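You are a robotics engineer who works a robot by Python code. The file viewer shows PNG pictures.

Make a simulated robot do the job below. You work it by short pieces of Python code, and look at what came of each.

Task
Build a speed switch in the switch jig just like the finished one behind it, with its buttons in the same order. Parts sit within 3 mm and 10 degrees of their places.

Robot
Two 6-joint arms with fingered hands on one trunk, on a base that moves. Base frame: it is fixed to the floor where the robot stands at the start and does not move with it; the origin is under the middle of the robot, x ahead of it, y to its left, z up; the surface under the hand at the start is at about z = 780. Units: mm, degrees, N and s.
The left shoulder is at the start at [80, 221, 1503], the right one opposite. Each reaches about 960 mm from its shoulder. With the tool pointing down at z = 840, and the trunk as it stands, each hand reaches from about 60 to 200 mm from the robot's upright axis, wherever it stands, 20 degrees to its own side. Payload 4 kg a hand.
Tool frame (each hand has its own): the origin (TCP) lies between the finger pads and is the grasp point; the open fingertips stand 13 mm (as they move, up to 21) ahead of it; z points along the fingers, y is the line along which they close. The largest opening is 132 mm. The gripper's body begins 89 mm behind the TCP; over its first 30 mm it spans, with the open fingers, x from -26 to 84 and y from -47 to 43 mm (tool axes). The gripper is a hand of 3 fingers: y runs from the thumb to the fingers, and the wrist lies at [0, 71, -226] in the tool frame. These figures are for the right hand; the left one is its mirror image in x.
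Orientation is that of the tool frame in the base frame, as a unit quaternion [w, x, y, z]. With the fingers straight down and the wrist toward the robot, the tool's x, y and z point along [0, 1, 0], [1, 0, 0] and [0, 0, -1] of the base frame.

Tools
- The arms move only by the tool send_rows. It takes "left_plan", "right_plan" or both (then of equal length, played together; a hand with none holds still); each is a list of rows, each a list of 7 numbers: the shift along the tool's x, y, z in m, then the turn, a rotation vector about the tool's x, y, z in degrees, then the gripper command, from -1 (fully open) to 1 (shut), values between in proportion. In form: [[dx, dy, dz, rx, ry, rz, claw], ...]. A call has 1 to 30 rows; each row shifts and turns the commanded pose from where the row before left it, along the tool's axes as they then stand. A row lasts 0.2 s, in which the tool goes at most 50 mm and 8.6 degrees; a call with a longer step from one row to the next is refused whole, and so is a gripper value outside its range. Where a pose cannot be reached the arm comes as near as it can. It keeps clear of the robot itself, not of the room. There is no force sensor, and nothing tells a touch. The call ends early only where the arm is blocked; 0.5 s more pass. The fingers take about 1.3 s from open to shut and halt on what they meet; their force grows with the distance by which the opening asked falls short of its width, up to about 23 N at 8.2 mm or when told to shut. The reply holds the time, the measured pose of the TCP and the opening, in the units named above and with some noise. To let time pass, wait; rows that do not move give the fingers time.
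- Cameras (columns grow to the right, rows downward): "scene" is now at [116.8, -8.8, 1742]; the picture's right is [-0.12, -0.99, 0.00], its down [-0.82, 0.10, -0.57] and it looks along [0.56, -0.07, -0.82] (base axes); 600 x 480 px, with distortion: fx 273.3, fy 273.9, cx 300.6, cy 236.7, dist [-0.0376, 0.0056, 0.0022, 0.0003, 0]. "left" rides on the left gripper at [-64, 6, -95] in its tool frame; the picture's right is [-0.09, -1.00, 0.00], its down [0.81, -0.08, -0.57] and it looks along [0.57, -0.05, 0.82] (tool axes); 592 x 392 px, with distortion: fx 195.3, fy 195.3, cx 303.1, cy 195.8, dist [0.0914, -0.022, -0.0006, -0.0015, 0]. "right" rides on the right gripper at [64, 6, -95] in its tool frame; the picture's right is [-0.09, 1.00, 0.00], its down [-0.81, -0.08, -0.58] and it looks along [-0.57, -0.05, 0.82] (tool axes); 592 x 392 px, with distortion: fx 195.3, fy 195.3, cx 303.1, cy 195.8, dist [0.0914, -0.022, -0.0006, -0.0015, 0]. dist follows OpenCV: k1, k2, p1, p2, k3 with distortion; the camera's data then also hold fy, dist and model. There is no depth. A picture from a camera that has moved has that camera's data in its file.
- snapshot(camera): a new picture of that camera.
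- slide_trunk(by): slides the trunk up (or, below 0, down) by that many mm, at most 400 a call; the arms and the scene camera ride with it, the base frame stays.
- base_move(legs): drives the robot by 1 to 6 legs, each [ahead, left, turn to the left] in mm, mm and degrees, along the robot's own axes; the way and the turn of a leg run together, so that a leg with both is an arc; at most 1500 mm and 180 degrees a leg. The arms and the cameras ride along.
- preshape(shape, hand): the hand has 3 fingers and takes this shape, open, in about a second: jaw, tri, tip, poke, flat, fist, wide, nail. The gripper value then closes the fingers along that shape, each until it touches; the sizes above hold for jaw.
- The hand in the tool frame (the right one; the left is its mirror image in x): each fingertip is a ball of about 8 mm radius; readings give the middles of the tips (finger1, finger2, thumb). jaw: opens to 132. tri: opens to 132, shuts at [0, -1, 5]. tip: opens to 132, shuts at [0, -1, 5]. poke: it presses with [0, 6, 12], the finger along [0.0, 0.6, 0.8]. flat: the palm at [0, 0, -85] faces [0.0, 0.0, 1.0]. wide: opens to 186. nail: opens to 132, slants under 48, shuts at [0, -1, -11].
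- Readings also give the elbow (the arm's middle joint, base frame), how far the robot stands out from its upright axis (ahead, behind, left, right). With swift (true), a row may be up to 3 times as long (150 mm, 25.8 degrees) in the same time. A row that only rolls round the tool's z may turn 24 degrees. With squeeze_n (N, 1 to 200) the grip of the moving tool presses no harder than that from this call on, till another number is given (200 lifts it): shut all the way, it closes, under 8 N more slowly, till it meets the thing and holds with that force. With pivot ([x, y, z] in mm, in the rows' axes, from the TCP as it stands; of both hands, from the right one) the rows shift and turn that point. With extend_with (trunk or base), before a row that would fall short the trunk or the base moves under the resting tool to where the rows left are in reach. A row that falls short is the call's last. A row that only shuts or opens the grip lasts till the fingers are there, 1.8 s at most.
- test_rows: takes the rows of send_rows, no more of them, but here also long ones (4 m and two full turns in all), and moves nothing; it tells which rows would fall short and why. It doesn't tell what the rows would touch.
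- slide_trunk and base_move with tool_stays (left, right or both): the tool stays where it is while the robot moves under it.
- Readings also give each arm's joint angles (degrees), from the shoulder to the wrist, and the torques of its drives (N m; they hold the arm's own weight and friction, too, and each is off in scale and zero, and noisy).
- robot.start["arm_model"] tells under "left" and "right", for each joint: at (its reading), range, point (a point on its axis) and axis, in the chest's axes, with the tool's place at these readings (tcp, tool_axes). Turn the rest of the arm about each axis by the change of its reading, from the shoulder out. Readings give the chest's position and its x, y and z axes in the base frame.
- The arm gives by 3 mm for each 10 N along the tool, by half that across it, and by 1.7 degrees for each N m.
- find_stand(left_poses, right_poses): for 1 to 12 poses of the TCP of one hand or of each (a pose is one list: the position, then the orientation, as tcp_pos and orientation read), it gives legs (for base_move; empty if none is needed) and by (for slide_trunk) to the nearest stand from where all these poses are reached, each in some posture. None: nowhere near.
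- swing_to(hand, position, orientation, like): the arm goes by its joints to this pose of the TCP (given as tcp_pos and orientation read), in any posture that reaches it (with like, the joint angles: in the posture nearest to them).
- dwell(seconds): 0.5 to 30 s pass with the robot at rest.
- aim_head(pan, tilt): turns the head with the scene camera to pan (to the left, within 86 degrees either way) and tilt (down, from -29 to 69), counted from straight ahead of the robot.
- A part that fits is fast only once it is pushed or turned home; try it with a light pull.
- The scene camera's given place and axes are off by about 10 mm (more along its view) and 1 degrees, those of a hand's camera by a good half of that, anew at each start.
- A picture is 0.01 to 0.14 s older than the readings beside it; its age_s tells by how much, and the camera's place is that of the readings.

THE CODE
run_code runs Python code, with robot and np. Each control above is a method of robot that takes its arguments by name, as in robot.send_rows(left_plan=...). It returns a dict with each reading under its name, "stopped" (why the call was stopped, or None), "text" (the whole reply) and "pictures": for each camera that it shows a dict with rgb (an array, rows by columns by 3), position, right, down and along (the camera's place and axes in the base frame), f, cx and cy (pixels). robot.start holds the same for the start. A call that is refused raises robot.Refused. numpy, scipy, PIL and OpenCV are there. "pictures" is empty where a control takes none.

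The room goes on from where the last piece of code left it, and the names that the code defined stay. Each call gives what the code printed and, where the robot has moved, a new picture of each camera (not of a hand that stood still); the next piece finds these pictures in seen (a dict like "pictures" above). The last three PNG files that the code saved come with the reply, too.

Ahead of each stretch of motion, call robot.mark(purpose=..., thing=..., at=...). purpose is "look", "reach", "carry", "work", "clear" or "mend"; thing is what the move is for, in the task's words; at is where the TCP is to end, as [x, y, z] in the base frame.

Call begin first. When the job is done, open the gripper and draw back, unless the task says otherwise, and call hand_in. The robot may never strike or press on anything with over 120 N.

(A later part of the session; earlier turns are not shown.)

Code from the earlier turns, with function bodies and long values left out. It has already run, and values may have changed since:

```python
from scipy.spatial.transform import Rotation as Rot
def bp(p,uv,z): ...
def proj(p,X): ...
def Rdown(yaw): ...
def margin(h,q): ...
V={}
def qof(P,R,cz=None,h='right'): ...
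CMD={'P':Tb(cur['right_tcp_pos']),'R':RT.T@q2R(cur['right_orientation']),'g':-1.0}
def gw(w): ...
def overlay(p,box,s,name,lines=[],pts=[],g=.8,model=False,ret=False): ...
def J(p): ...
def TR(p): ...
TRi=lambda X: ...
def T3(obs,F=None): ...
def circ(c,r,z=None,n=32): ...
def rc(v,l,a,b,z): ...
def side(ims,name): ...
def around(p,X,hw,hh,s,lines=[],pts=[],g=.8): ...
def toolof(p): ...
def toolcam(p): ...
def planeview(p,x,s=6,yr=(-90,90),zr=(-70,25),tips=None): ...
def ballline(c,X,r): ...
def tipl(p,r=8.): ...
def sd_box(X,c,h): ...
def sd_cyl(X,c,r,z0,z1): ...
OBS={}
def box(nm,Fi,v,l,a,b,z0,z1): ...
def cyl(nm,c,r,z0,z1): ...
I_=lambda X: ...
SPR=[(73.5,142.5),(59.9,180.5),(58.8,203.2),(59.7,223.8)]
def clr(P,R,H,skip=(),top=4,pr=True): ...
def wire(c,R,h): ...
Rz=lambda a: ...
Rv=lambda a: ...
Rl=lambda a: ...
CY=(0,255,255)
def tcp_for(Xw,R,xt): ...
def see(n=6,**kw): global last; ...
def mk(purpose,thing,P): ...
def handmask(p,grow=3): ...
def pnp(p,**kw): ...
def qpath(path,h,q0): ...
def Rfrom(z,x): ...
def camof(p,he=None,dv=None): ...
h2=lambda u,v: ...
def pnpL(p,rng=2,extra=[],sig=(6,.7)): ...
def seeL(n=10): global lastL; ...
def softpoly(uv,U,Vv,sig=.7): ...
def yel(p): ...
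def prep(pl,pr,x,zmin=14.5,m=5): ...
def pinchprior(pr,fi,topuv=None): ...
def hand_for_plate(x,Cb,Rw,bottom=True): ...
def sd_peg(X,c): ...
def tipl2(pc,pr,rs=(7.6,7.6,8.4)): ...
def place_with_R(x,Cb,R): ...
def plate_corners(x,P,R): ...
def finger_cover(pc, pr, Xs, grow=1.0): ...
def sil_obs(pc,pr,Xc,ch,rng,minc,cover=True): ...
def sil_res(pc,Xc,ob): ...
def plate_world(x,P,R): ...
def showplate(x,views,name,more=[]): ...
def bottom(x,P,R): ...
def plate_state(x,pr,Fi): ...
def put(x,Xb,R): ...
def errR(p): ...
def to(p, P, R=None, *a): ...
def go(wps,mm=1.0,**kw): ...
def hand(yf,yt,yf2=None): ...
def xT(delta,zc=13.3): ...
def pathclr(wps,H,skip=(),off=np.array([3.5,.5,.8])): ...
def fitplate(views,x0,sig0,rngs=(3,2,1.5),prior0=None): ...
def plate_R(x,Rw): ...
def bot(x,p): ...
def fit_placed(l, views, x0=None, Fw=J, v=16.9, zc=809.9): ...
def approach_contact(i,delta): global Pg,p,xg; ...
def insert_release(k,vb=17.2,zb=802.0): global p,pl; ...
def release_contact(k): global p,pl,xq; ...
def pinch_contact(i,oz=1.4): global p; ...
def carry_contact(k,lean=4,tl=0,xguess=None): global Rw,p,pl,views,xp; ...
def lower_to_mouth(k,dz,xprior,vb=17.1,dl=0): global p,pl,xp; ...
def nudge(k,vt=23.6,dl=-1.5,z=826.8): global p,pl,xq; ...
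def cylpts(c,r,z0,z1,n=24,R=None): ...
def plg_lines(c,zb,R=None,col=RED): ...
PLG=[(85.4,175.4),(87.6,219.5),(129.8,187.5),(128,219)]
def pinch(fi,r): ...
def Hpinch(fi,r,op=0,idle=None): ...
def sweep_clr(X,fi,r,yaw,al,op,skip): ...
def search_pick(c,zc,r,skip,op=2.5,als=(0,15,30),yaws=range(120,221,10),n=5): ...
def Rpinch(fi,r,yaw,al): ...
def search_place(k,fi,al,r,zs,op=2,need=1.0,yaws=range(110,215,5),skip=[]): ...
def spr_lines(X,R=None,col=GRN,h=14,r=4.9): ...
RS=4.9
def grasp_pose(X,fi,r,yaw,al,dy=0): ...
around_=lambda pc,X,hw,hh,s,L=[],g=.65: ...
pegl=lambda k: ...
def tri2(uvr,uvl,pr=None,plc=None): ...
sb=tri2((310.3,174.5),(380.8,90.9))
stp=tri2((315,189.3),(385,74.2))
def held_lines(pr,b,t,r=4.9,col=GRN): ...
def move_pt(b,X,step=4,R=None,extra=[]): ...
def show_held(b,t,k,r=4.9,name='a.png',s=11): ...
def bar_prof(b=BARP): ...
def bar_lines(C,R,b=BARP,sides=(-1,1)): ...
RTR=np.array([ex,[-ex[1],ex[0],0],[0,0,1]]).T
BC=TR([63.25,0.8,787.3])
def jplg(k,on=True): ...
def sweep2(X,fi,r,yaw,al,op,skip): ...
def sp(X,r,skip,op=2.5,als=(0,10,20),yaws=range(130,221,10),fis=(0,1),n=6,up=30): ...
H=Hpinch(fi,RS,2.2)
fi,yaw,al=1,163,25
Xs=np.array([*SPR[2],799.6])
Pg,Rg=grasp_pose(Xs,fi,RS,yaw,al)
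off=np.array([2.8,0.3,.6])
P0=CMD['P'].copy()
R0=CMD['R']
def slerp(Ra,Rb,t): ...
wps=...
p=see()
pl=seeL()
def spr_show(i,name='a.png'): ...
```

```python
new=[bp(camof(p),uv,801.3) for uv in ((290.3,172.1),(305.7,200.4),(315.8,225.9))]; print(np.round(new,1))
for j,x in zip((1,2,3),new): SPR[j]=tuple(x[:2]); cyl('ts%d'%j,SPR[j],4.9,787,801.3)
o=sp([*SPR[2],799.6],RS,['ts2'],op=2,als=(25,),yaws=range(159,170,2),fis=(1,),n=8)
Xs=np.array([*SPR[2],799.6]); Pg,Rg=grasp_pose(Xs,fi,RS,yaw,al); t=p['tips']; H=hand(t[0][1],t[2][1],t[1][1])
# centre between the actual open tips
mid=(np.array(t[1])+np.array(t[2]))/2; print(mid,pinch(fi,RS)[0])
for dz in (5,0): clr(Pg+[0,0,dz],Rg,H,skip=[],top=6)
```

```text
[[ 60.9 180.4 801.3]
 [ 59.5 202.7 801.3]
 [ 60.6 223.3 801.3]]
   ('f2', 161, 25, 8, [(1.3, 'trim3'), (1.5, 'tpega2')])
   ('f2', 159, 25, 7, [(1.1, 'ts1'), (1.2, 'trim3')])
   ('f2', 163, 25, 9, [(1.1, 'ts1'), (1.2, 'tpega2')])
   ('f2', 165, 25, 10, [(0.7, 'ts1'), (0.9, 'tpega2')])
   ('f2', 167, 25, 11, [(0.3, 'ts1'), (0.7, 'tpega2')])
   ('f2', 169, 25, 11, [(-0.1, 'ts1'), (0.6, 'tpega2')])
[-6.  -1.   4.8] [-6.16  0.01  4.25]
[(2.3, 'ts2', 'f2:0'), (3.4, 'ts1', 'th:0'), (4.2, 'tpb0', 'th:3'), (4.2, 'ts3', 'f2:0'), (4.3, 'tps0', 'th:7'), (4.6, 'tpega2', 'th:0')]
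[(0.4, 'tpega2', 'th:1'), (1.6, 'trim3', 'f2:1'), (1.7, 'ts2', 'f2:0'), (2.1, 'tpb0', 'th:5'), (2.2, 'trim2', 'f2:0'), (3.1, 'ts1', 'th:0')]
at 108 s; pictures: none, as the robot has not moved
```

```python
Pg,Rg=grasp_pose(Xs,fi,RS,162,al,dy=-.4)
r=go([to(p,Pg+[0,0,10],Rg,8),to(p,Pg+[0,0,6],Rg,4)]); p=see(); pl=seeL(); print(p['P']-Pg); spr_show(2)
t=p['tips']; H=hand(t[0][1],t[2][1],t[1][1]); clr(p['P']-[0,0,(p['P']-Pg)[2]],p['R'],H,top=7)
```

```text
t 108.4 stop None T [ 62.3 199.3 813.1] rot [-20.4  14.6 -17.8] w 11.2 q [ -22.1   31.9   62.3  -34.6 -103.6 -118.3] chest 1342.9
 pnp n 116 med 0.04 dv [-0.78 -1.21  1.18 -0.01  0.03 -0.01] sd [0.19 0.17 0.07]
  R63 tool [ 60.12 199.29 812.31] cmd-tool [ 3.73 -0.04  1.5 ] roterr [-0.3  -0.01  0.12] tips [[11.7, 12.7, 5.4], [-12.2, 13.2, 5.7], [0.2, -15.2, 3.9]]
 pnpL n 230 med 0.12 dv [ 1.41 -4.56 -3.64 -0.13 -0.06  0.27] sd [0.24 0.17 0.15 0.03 0.03 0.04]
[1.23 0.68 6.47]
[(0.1, 'tpega2', 'th:1'), (1.2, 'trim3', 'f2:1'), (1.6, 'ts2', 'f2:0'), (2.3, 'ts3', 'f2:0'), (2.5, 'tpb0', 'th:5'), (3.4, 'trim2', 'f2:0'), (4.0, 'ts1', 'th:0')]
at 108 s; pictures: scene, right, a.png
```

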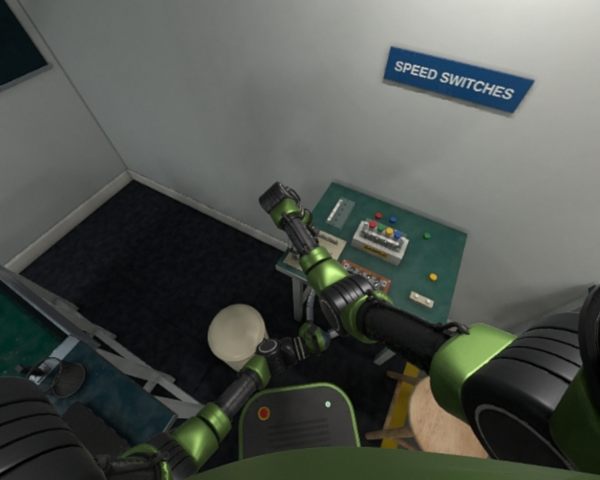

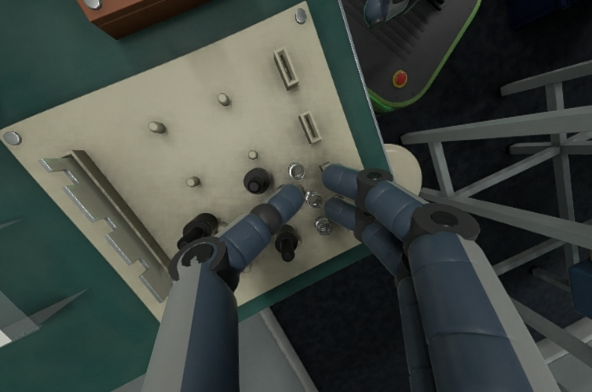

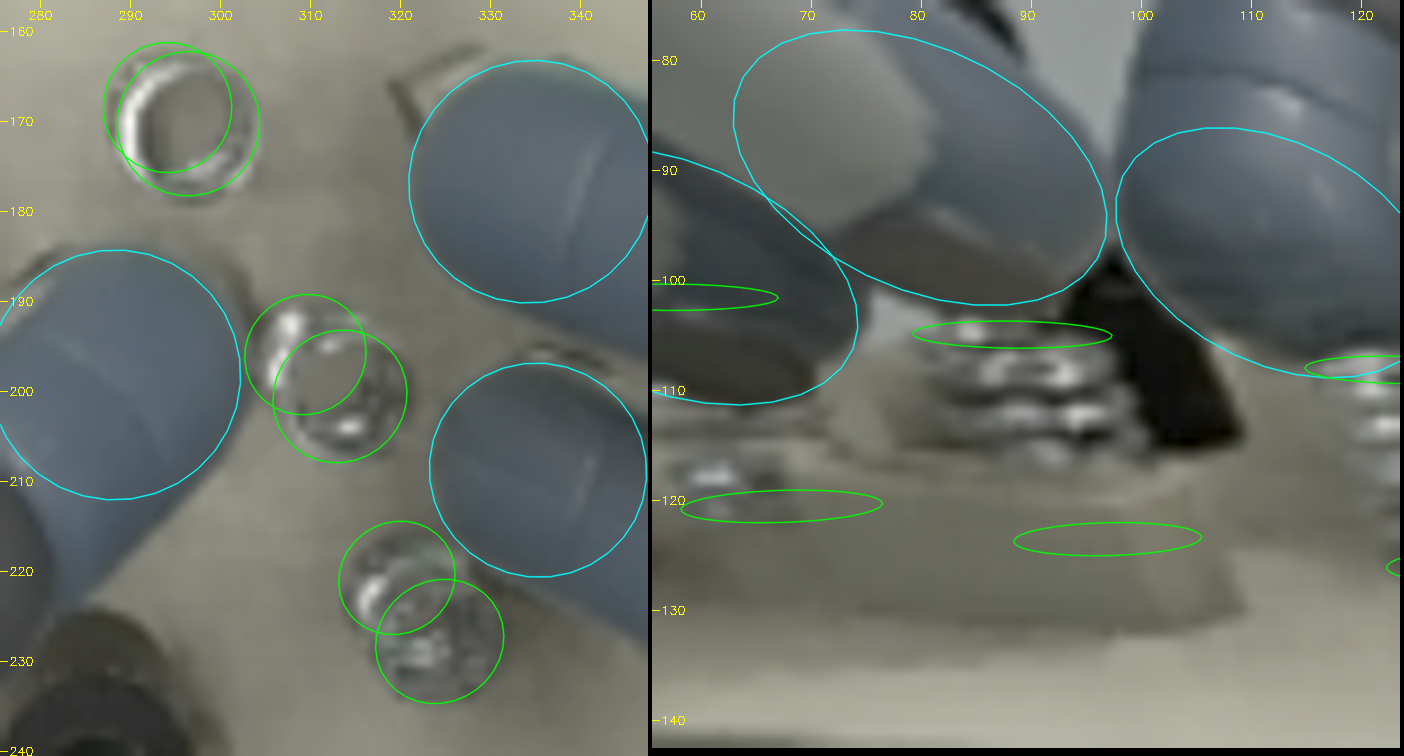

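```python
r=go([to(p,Pg+[-.3,-.1,3],Rg,4),to(p,Pg+[-.3,-.1,0],Rg,4)]); p=see(); pl=seeL(); print(p['P']-Pg); spr_show(2)
t=p['tips']; H=hand(t[0][1],t[2][1],t[1][1]); clr(p['P'],p['R'],H,top=7)
def pinch_err(X,fi):
    t=np.array(p['tips']); a=p['P']+p['R']@t[2]; b=p['P']+p['R']@t[fi]; d=(b-a)[:2]; n=np.linalg.norm(d); d/=n; e=np.array(X[:2])-a[:2]
    print('along from thumb %.1f, to finger %.1f, across %.2f (dir %s), z thumb %.1f finger %.1f'%(e@d,n-e@d,e@np.array([-d[1],d[0]]),np.round([-d[1],d[0]],2),a[2],b[2]))
pinch_err(Xs,fi)
```

```text
t 109.3 stop None T [ 61.1 197.7 805.5] rot [-19.9  14.8 -17.7] w 11.1 q [ -21.9   31.4   62.2  -34.1 -102.8 -117.9] chest 1343.0
 pnp n 108 med 0.04 dv [ 0.13 -0.97  0.67 -0.   -0.   -0.02] sd [0.18 0.17 0.07]
  R64 tool [ 58.95 197.71 805.95] cmd-tool [3.37 0.76 1.38] roterr [-0.08 -0.11  0.18] tips [[11.7, 12.7, 5.4], [-12.6, 13.4, 5.1], [0.2, -15.2, 3.9]]
 pnpL n 230 med 0.11 dv [ 1.43 -4.49 -3.66 -0.12 -0.07  0.26] sd [0.24 0.17 0.15 0.03 0.03 0.04]
[ 0.06 -0.9   0.11]
[(1.0, 'tpega2', 'th:1'), (1.3, 'tpb0', 'th:5'), (1.7, 'ts2', 'f2:0'), (1.8, 'trim2', 'f2:0'), (2.0, 'trim3', 'f2:1'), (2.1, 'ts1', 'th:0'), (3.1, 'tps0', 'th:7')]
along from thumb 16.8, to finger 14.6, across -0.50 (dir [-0.66 -0.75]), z thumb 799.5 finger 799.2
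at 109 s; pictures: scene, right, a.png
```

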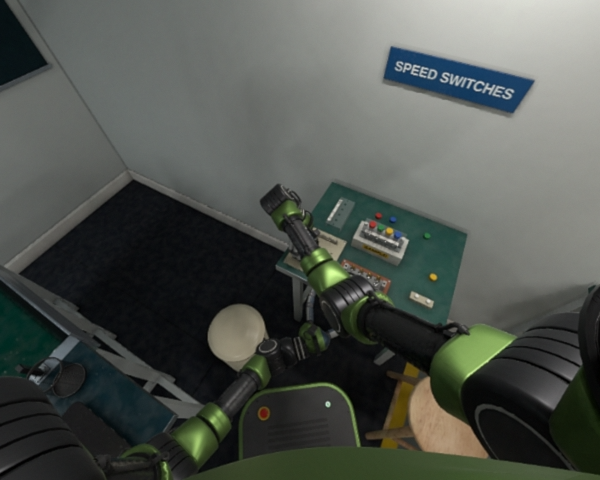

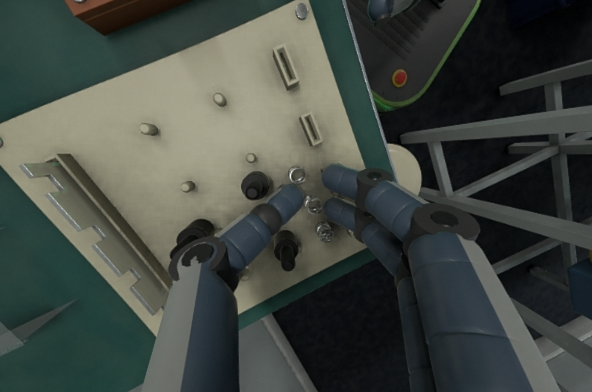

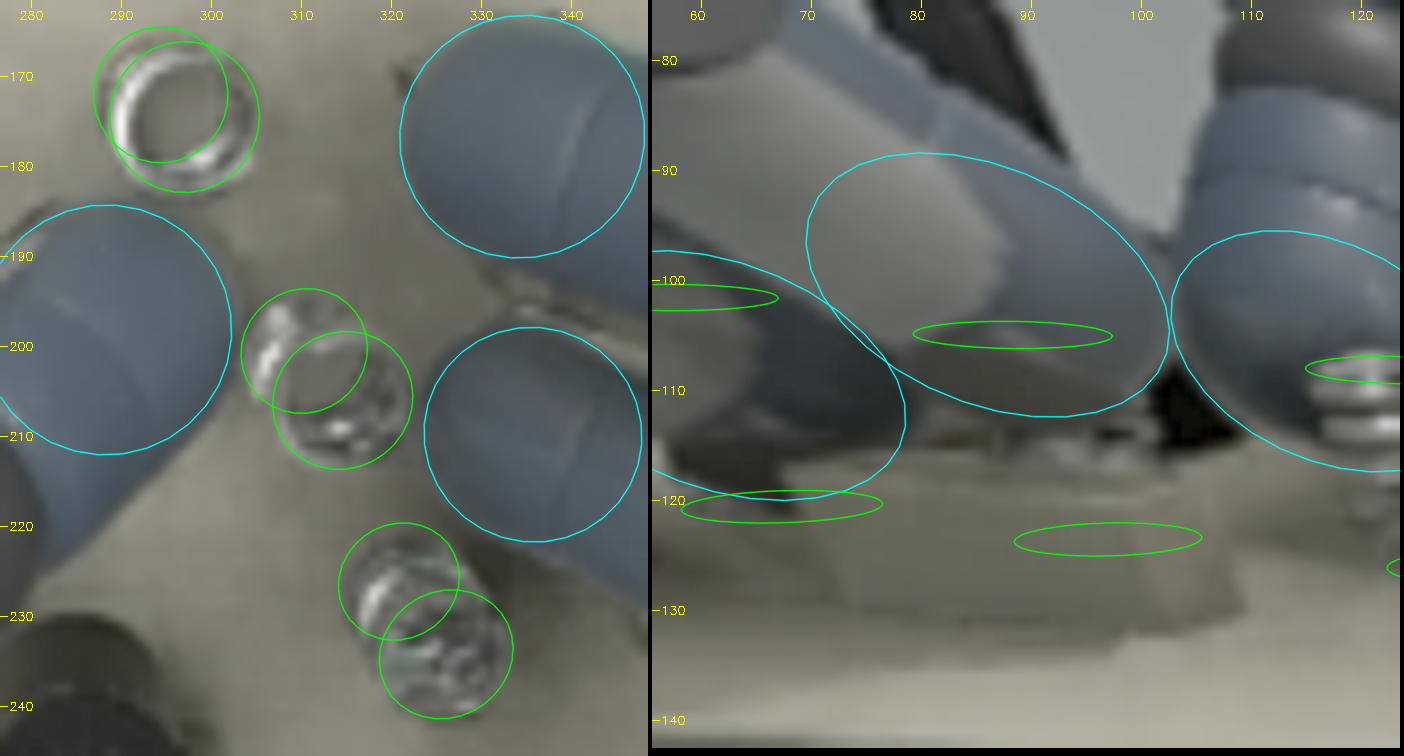

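```python
r=go([(None,None,1.0)],squeeze_n=4); p=see(); pl=seeL(); spr_show(2); pinch_err(Xs,fi)
```

```text
t 110.2 stop None T [ 60.8 197.2 805.2] rot [-19.9  14.8 -17.7] w 0.0 q [ -21.9   31.3   62.2  -34.1 -102.8 -117.9] chest 1342.9
 pnp n 108 med 0.04 dv [ 0.16 -0.9   0.6  -0.   -0.   -0.03] sd [0.18 0.16 0.07]
  R65 tool [ 58.67 197.17 805.57] cmd-tool [3.65 1.31 1.76] roterr [-0.11 -0.12  0.2 ] tips [[12.1, 4.0, 5.4], [-11.8, 5.3, 4.3], [-0.1, -6.1, 2.5]]
 pnpL n 230 med 0.12 dv [ 1.43 -4.55 -3.73 -0.14 -0.08  0.25] sd [0.24 0.17 0.14 0.03 0.03 0.04]
along from thumb 9.2, to finger 6.8, across -0.70 (dir [-0.86 -0.51]), z thumb 802.1 finger 798.3
at 110 s; pictures: scene, right, a.png
```

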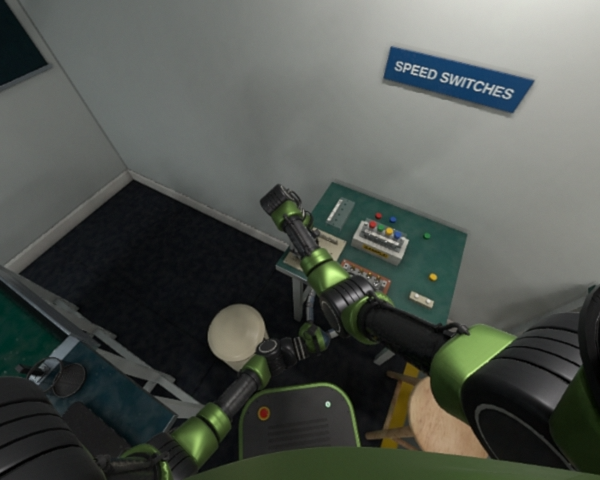

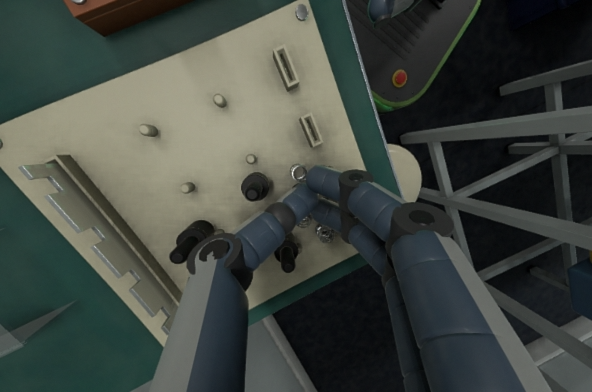

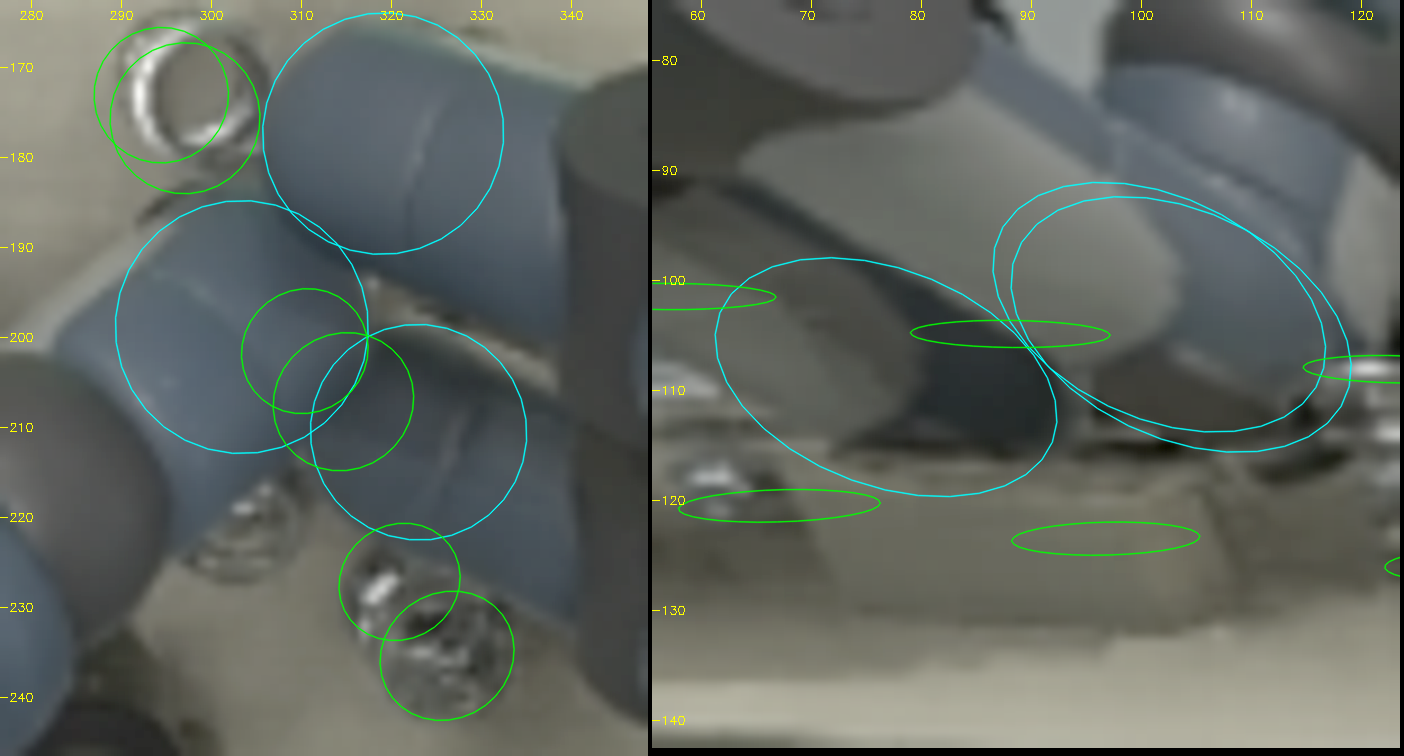

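```python
side([overlay(p,(270,160,345,260),9,None,[],g=.6,ret=True),overlay(pl,(20,70,150,140),7,None,[],g=.6,ret=True)],'a.png')
print(bp(camof(p),(302.5,221),801.3), bp(camof(p),(298.5,173.3),801.3))
```

```text
[ 70.   207.21 801.3 ] [ 59.59 179.51 801.3 ]
at 110 s; pictures: a.png
```

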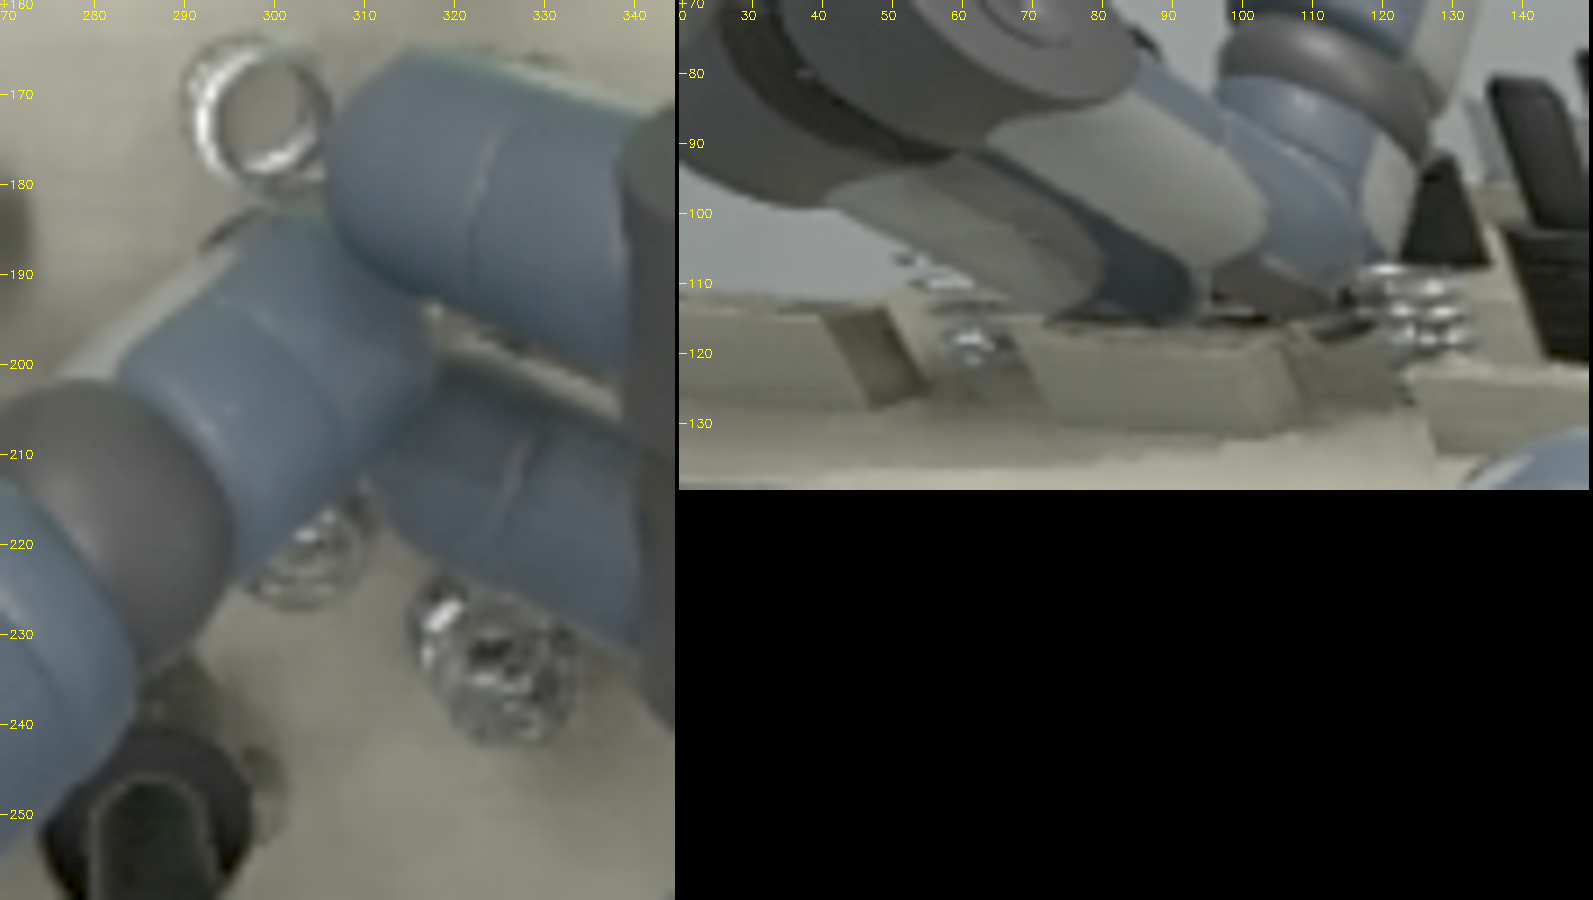

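```python
SPR[2]=(70,207.2); SPR[1]=(59.6,179.5)
for j in (1,2): cyl('ts%d'%j,SPR[j],4.9,787,801.3)
for n,X in (('R54',[73.5,142.5,798.5]),('R55',[73.5,142.5,798.5]),('R64',[59.5,202.7,799.5]),('R65',[59.5,202.7,799.5])):
    v=V[n]; print(n,'spring in tool',(v['R'].T@(np.array(X)-v['P'])).round(2),'tips',v['tips'],'tip z',[round((v['P']+v['R']@np.array(t))[2],1) for t in v['tips']])
print('held',sb,stp,sb+(stp-sb)*(4.5-sb[2])/(stp[2]-sb[2]))
ims=[]
for n in ('R54','R55','R56'):
    v=V[n]; ims.append(overlay(v,(285,160,340,215),9,None,tipl2(v,v)+(spr_lines([73.5,142.5,787.3]) if n!='R56' else []),g=.65,ret=True))
side(ims,'a.png')
Lr=[(np.array([TR(x) for x in rc(-61.6,l,3.3,8.9,z)]),CY) for l in (-17,17,51) for z in (787.3,795.3)]
side([overlay(V['L39'],(20,85,190,150),8,None,Lr,g=.7,ret=True)],'b.png')
```

```text
R54 spring in tool [ 6.56 -1.12  4.71] tips [[ 11.4  12.    5.3]
 [-11.9  12.1   5.3]
 [  0.3 -15.6   3.9]] tip z [np.float64(798.3), np.float64(802.6), np.float64(799.0)]
R55 spring in tool [ 6.02 -0.52  4.96] tips [[ 12.1  10.9   5.5]
 [-12.1   5.5   2.9]
 [  0.1  -9.2   4. ]] tip z [np.float64(798.0), np.float64(804.4), np.float64(799.7)]
R64 spring in tool [-6.99 -0.07  4.23] tips [[ 11.7  12.7   5.4]
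 [-12.6  13.4   5.1]
 [  0.2 -15.2   3.9]] tip z [np.float64(807.9), np.float64(799.2), np.float64(799.5)]
R65 spring in tool [-7.41 -0.08  3.64] tips [[ 12.1   4.    5.4]
 [-11.8   5.3   4.3]
 [ -0.1  -6.1   2.5]] tip z [np.float64(805.9), np.float64(798.3), np.float64(802.1)]
held [ 8.93 -1.01 14.62] [5.86 1.18 2.16] [6.44 0.77 4.5 ]
at 110 s; pictures: a.png, b.png
```

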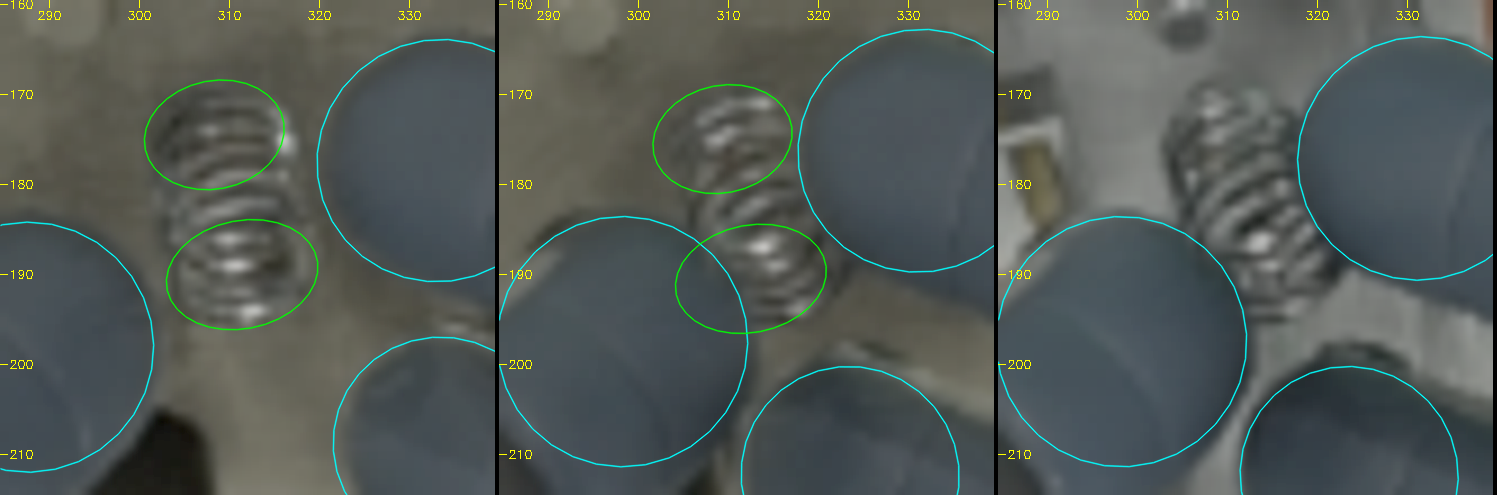

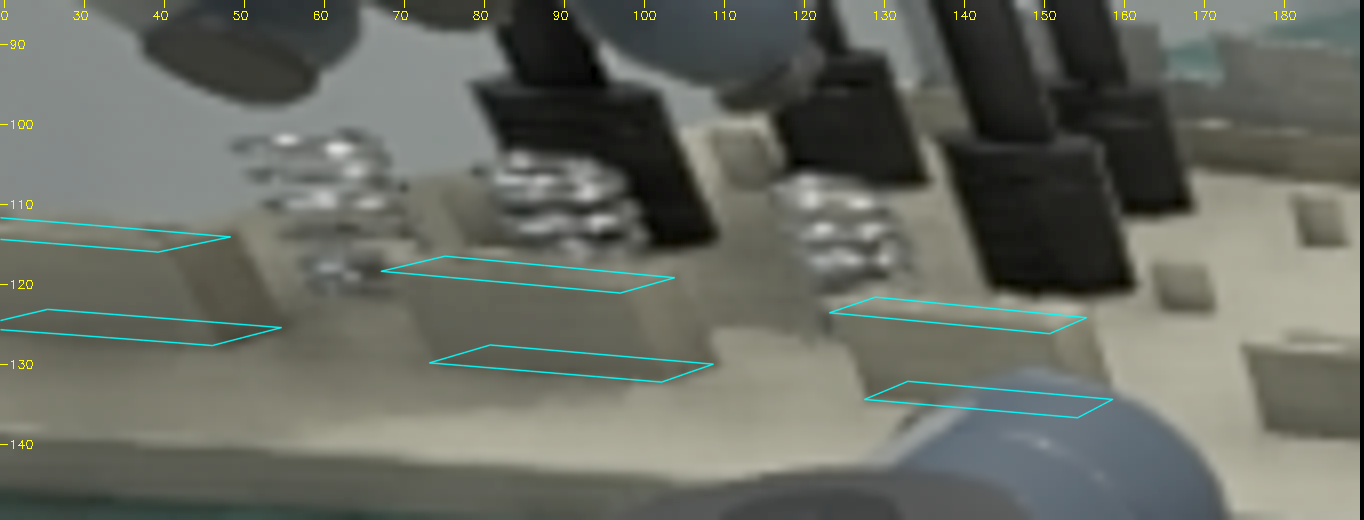

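```python
for i in range(4): box('trim%d'%i,TRi,-61.6,(-51,-17,17,51)[i],3.3,8.9,780,796)
Rb=Rl(3)@Rdown(180-0.47); Xb=TR([63.25,0.8-28,801.6]); xb=np.array([0,-.3,4.4]); Pb=Xb-Rb@xb
print(Pb,[round(margin('right',qof(Pb+[0,0,z],Rb))) for z in (0,20,40,60)])
Rj=Rl(3)@Rdown(180-0.55); Pj=J([-17.1,-28,812.5+1])-Rj@xb
print(Pj,[round(margin('right',qof(Pj+[0,0,z],Rj))) for z in (0,20,40,60)])
for w in (0,3,6): clr(Pj,Rj,hand(8+w/2,-8.8-w/2),top=6)
P0=CMD['P'].copy(); R0=CMD['R']
wps=[(P0+[0,0,8],None,None,8),(P0+[0,0,24],None,None,16),(P0+[8,-4,42],slerp(R0,Rb,.2),None,25),(Pb+off+[-20,6,42],slerp(R0,Rb,.9),gw(9),35),(Pb+off+[0,0,30],Rb,None,25),(Pb+off+[0,0,17],Rb,None,15)]
pathclr(wps,np.r_[hand(4.5,-6.1)],off=p['cmd'][0]-p['P']); pathclr(wps,hand(13,-13.5))
```

```text
[166.18 149.68 806.01] [37, 35, 34, 31]
[ 59.16 -29.8  817.91] [24, 23, 21, 19]
[(1.3, 'longslot', 'th:0'), (2.2, 'peg2', 'th:5'), (2.2, 'peg3', 'th:5'), (2.4, 's3', 'th:2'), (4.7, 'c2', 'th:10'), (4.7, 'c3', 'th:10')]
[(1.9, 's3', 'th:1'), (2.0, 'longslot', 'th:0'), (2.2, 'peg2', 'th:5'), (2.2, 'peg3', 'th:5'), (3.9, 'c2', 'th:10'), (3.9, 'c3', 'th:10')]
[(1.5, 's3', 'th:1'), (2.3, 'peg2', 'th:4'), (2.3, 'peg3', 'th:4'), (2.9, 'longslot', 'th:0'), (3.0, 'c2', 'th:8'), (3.0, 'c3', 'th:8')]
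clear [2.2, 13.1, 20.5, 16.6, 18.0, 22.5, 17.1, 4.4] margin [12, 9, 10, 16, 23, 30, 35, 35]
clear [3.7, 9.1, 17.5, 19.9, 20.7, 21.5, 19.8, 8.8] margin [12, 9, 10, 16, 23, 30, 35, 35]
at 110 s; pictures: none, as the robot has not moved
```

```python
mk('reach','latch bar',Pb)
r=go(wps); p=see(); pl=seeL()
def bar_show(C,R,name='a.png',Lx=[]):
    L=bar_lines(C,R)+Lx
    side([around_(p,np.array(C)+[0,-15,10],50,75,6.5,L+tipl2(p,p)),around_(pl,np.array(C)+[0,0,10],62,30,7,L+tipl2(pl,p))],name)
bar_show(BC,RTR); print(p['P']-Pb)
L=[]
for j in (1,2,3): L+=spr_lines([*SPR[j],787.3])
for c in PLG: L+=plg_lines(c,787.3)
side([around_(pl,[70,200,800],70,35,9,L)],'b.png')
```

```text
t 112.3 stop None T [167.7 150.3 822.2] rot [-0.   3.2 -0.4] w 8.3 q [  -8.6   18.6   86.6  -25.2  -78.2 -136.6] chest 1343.0
 pnp n 154 med 0.1 dv [-0.85  0.06 -0.28  0.05 -0.03  0.  ] sd [0.14 0.08 0.16]
  R66 tool [165.72 150.27 822.02] cmd-tool [ 3.25 -0.29  1.59] roterr [ 0.07  0.33 -0.02] tips [[10.9, 13.1, 4.8], [-11.5, 12.1, 5.9], [-0.1, -13.0, 3.6]]
 pnpL n 238 med 0.14 dv [ 1.59 -4.58 -3.74 -0.14 -0.06  0.23] sd [0.24 0.17 0.14 0.03 0.03 0.04]
[-0.45  0.59 16.01]
at 112 s; pictures: scene, right, a.png, b.png
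```

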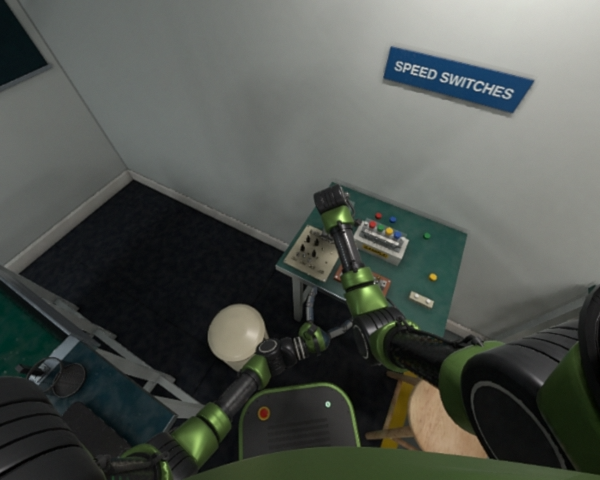

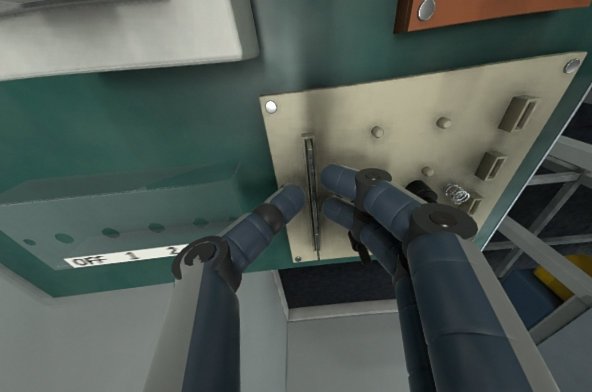

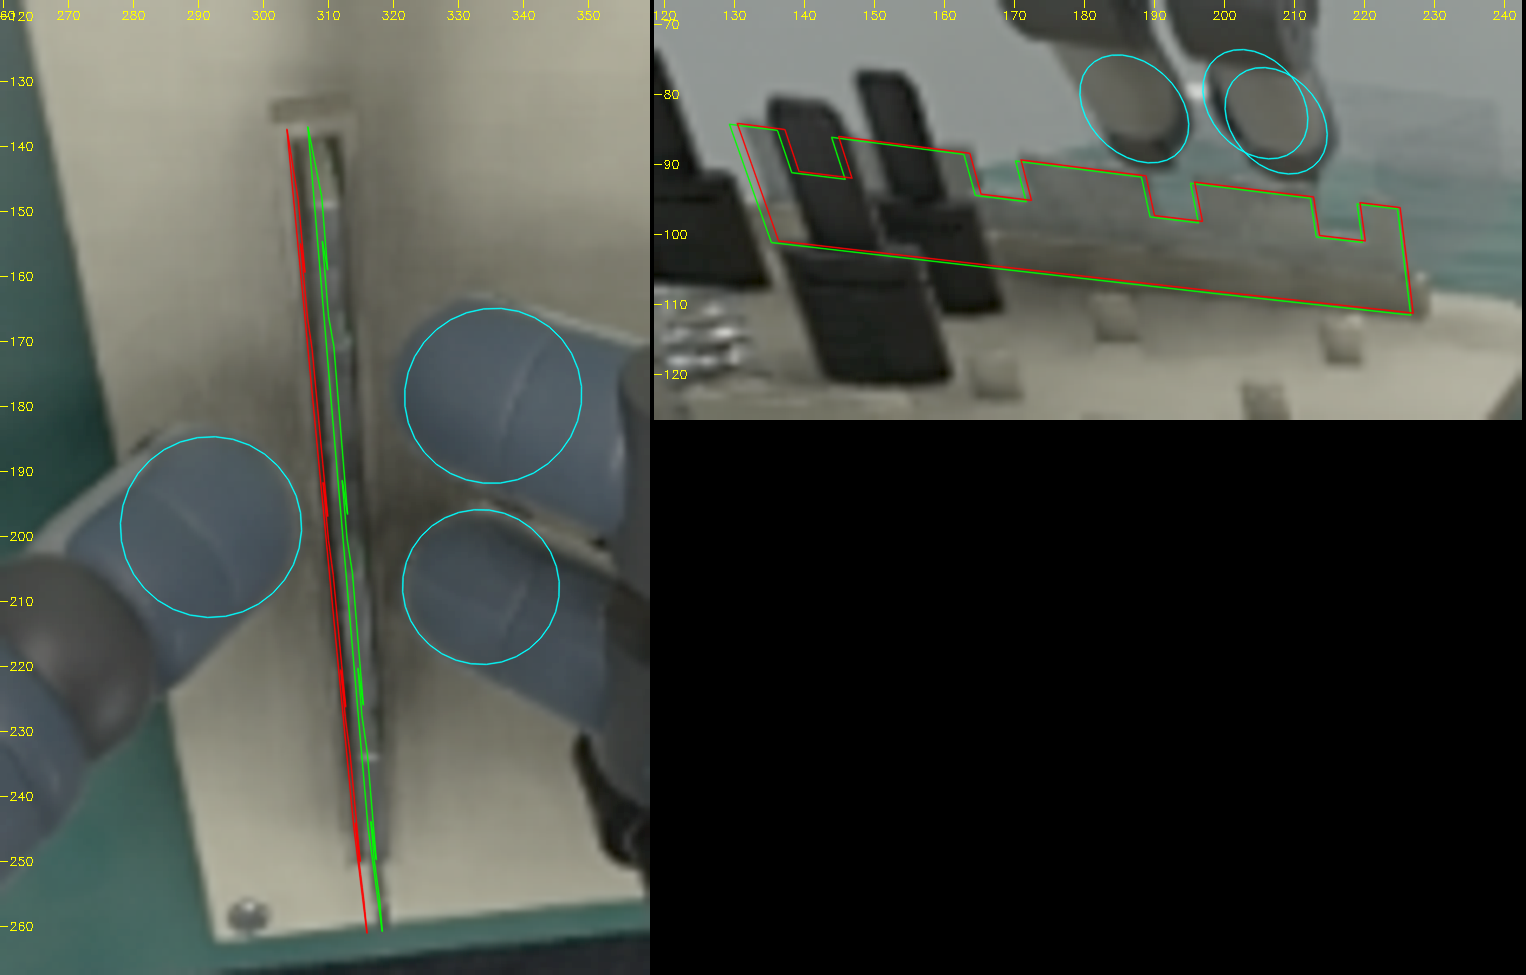

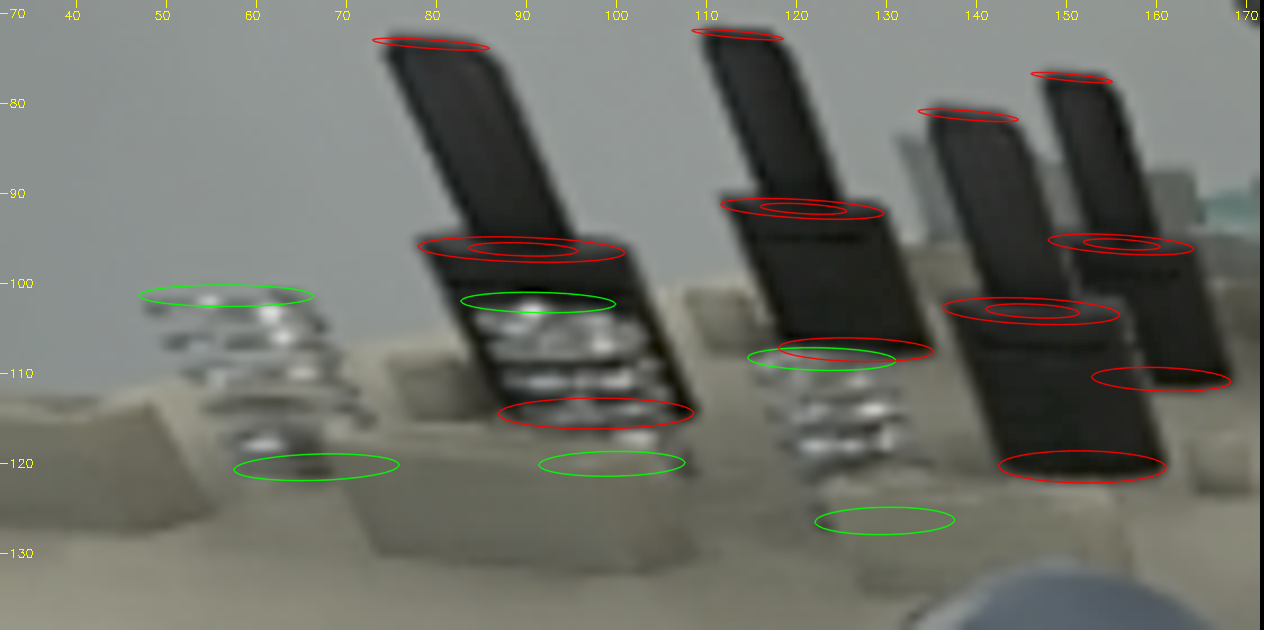

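```python
side([overlay(p,(295,128,325,200),13,None,[],g=.6,ret=True),overlay(p,(300,195,330,267),13,None,[],g=.6,ret=True)],'a.png')
for l in (-53,-46,-38,-18,-10,10,18,38,53): print(l,proj(camof(p),TR([63.25,.8+l,805.3])).round(1))
```

```text
-53 [307.2 148. ]
-46 [308.2 159.2]
-38 [309.2 171. ]
-18 [311.4 196.8]
-10 [312.2 205.8]
10 [314.  226.1]
18 [314.7 233.4]
38 [316.1 249.9]
53 [317.1 260.9]
at 112 s; pictures: a.png
```

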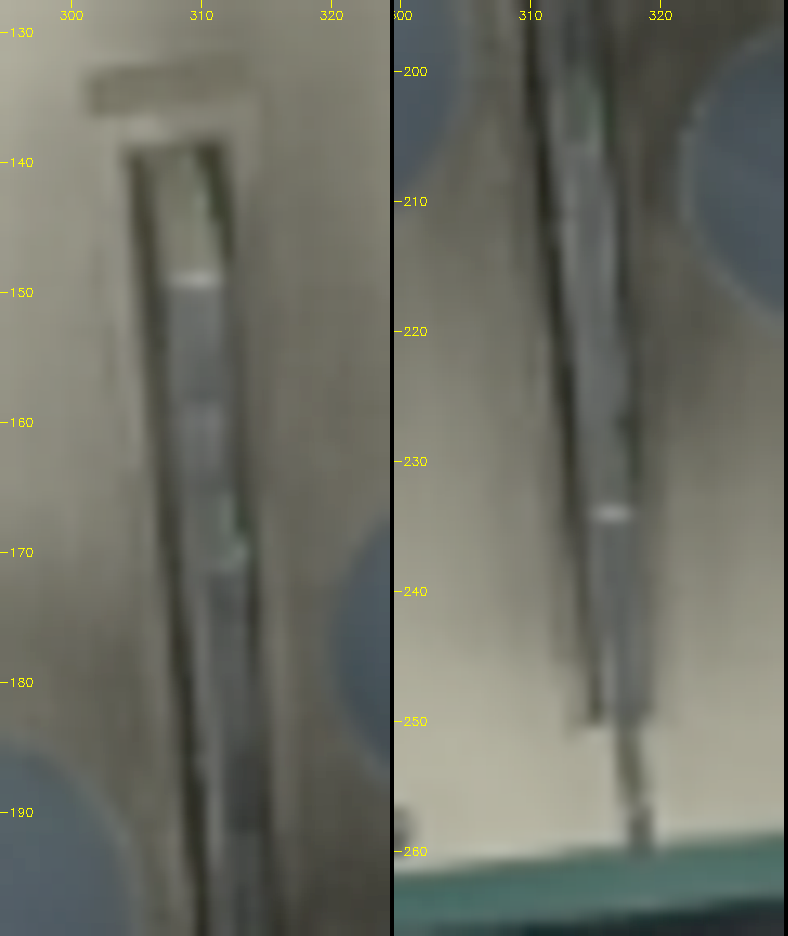

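```python
pts=np.array([TRi(bp(camof(p),uv,805.3)) for uv in ((309.4,148.8),(311.7,171.4),(316.2,234.0),(318.3,260.6))]); print(pts.round(2))
BC=TR([62.1,0.9,787.3]); box('tbar',TRi,62.1,0.9,1.1,53,787,805.3); box('tbrim',TRi,62.3,0.6,4.1,56.3,787,793.5)
xb=np.array([0,0.5,4.4]); Xb=TR([62.1,0.9-28,801.6]); Pb=Xb-Rb@xb
r=go([to(p,Pb+[0,0,6],Rb,10),to(p,Pb,Rb,6)]); p=see(); pl=seeL(); print(p['P']-Pb); bar_show(BC,RTR)
```

```text
[[ 62.01 -51.57 805.3 ]
 [ 61.71 -36.72 805.3 ]
 [ 62.1   19.69 805.3 ]
 [ 62.2   53.5  805.3 ]]
t 113.4 stop None T [169.2 149.7 806.5] rot [-0.2  2.8 -0.5] w 8.3 q [  -8.7   18.1   84.6  -26.   -75.7 -135.5] chest 1342.5
 pnp n 136 med 0.12 dv [-0.29 -0.23 -0.21  0.03 -0.02  0.02] sd [0.13 0.07 0.17]
  R67 tool [166.62 149.46 806.91] cmd-tool [2.46 0.04 0.65] roterr [-0.12  0.13 -0.03] tips [[10.9, 13.1, 4.8], [-11.5, 12.1, 5.9], [-0.1, -13.0, 3.6]]
 pnpL n 239 med 0.14 dv [ 1.68 -4.6  -3.76 -0.15 -0.06  0.22] sd [0.24 0.17 0.14 0.03 0.03 0.04]
[ 0.8  -0.33  0.94]
at 113 s; pictures: scene, right, a.png
```

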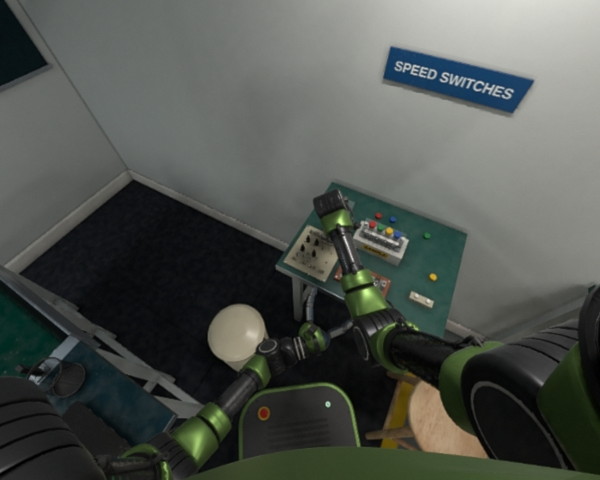

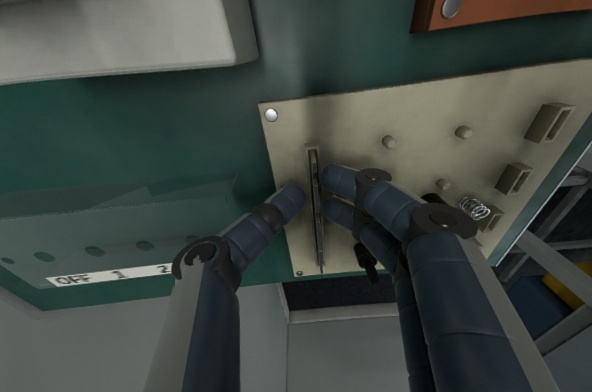

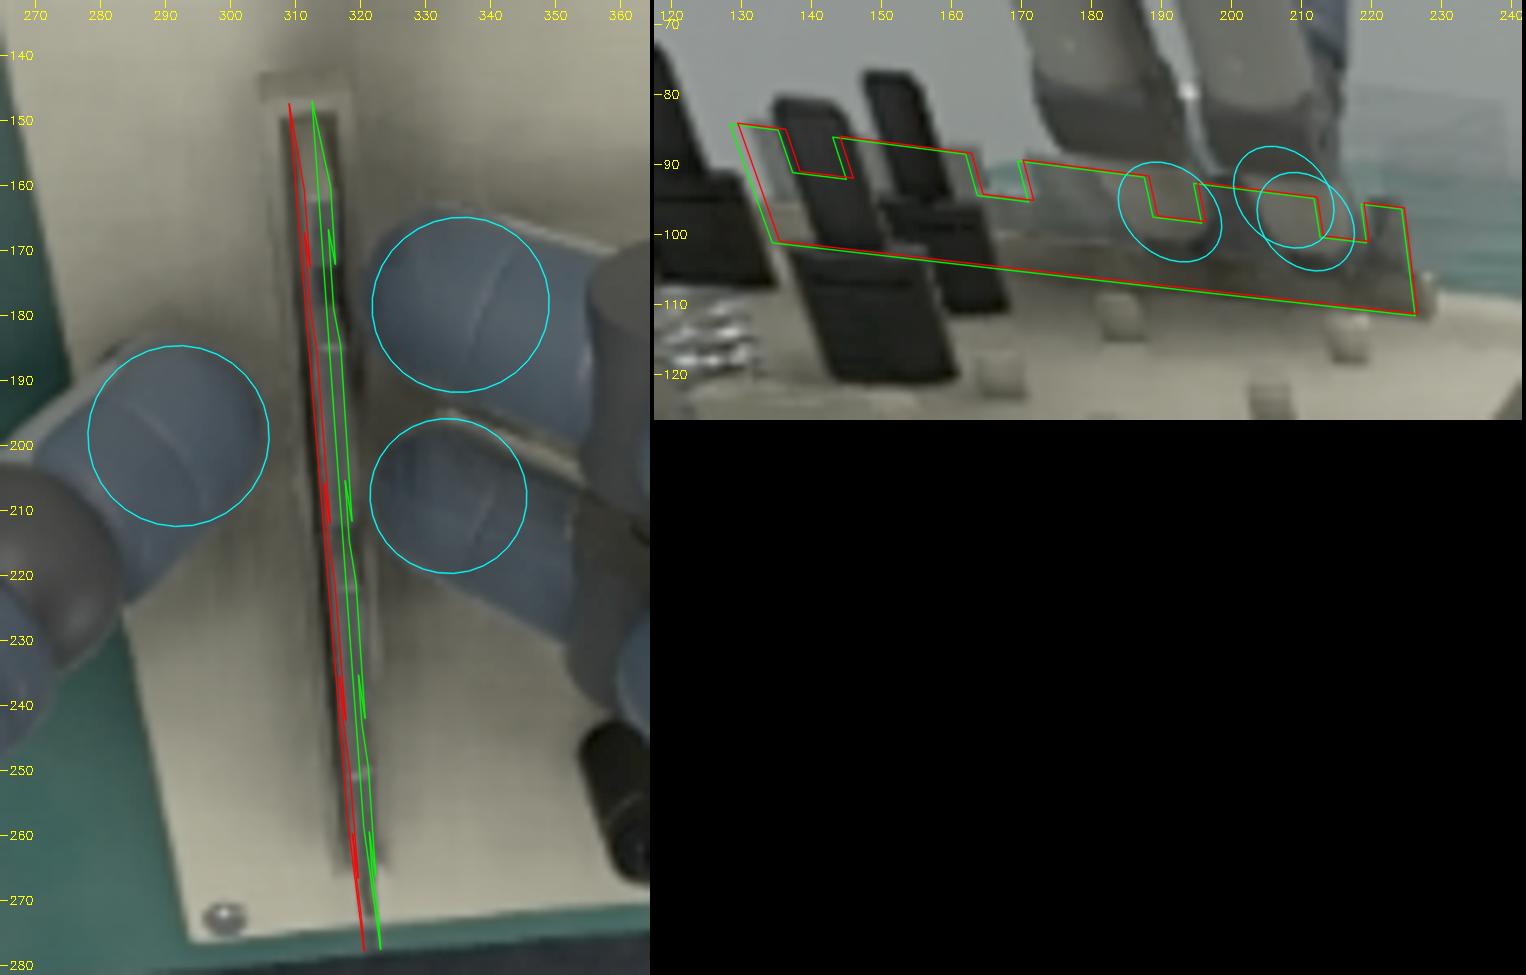

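```python
r=go([(CMD['P']+[-.4,0,-1.2],None,None),(None,None,1.0)],squeeze_n=6); p=see(); pl=seeL(); print(p['P']-Pb); bar_show(BC,RTR)
```

```text
t 114.6 stop None T [168.3 147.9 804.8] rot [-0.1  2.7 -0.3] w 0.0 q [  -8.7   18.    84.6  -26.   -75.5 -135.3] chest 1342.5
 pnp n 121 med 0.12 dv [-1.36 -1.04  0.63  0.03 -0.03  0.06] sd [0.12 0.1  0.17]
  R68 tool [165.78 149.54 805.69] cmd-tool [ 2.9  -0.04  0.67] roterr [-0.09  0.07  0.04] tips [[11.8, 7.9, 4.8], [-11.4, 7.3, 4.6], [-0.2, -7.9, 3.1]]
 pnpL n 239 med 0.14 dv [ 1.67 -4.52 -3.77 -0.15 -0.06  0.21] sd [0.24 0.17 0.14 0.03 0.03 0.04]
[-0.05 -0.24 -0.28]
at 115 s; pictures: scene, right, a.png
```

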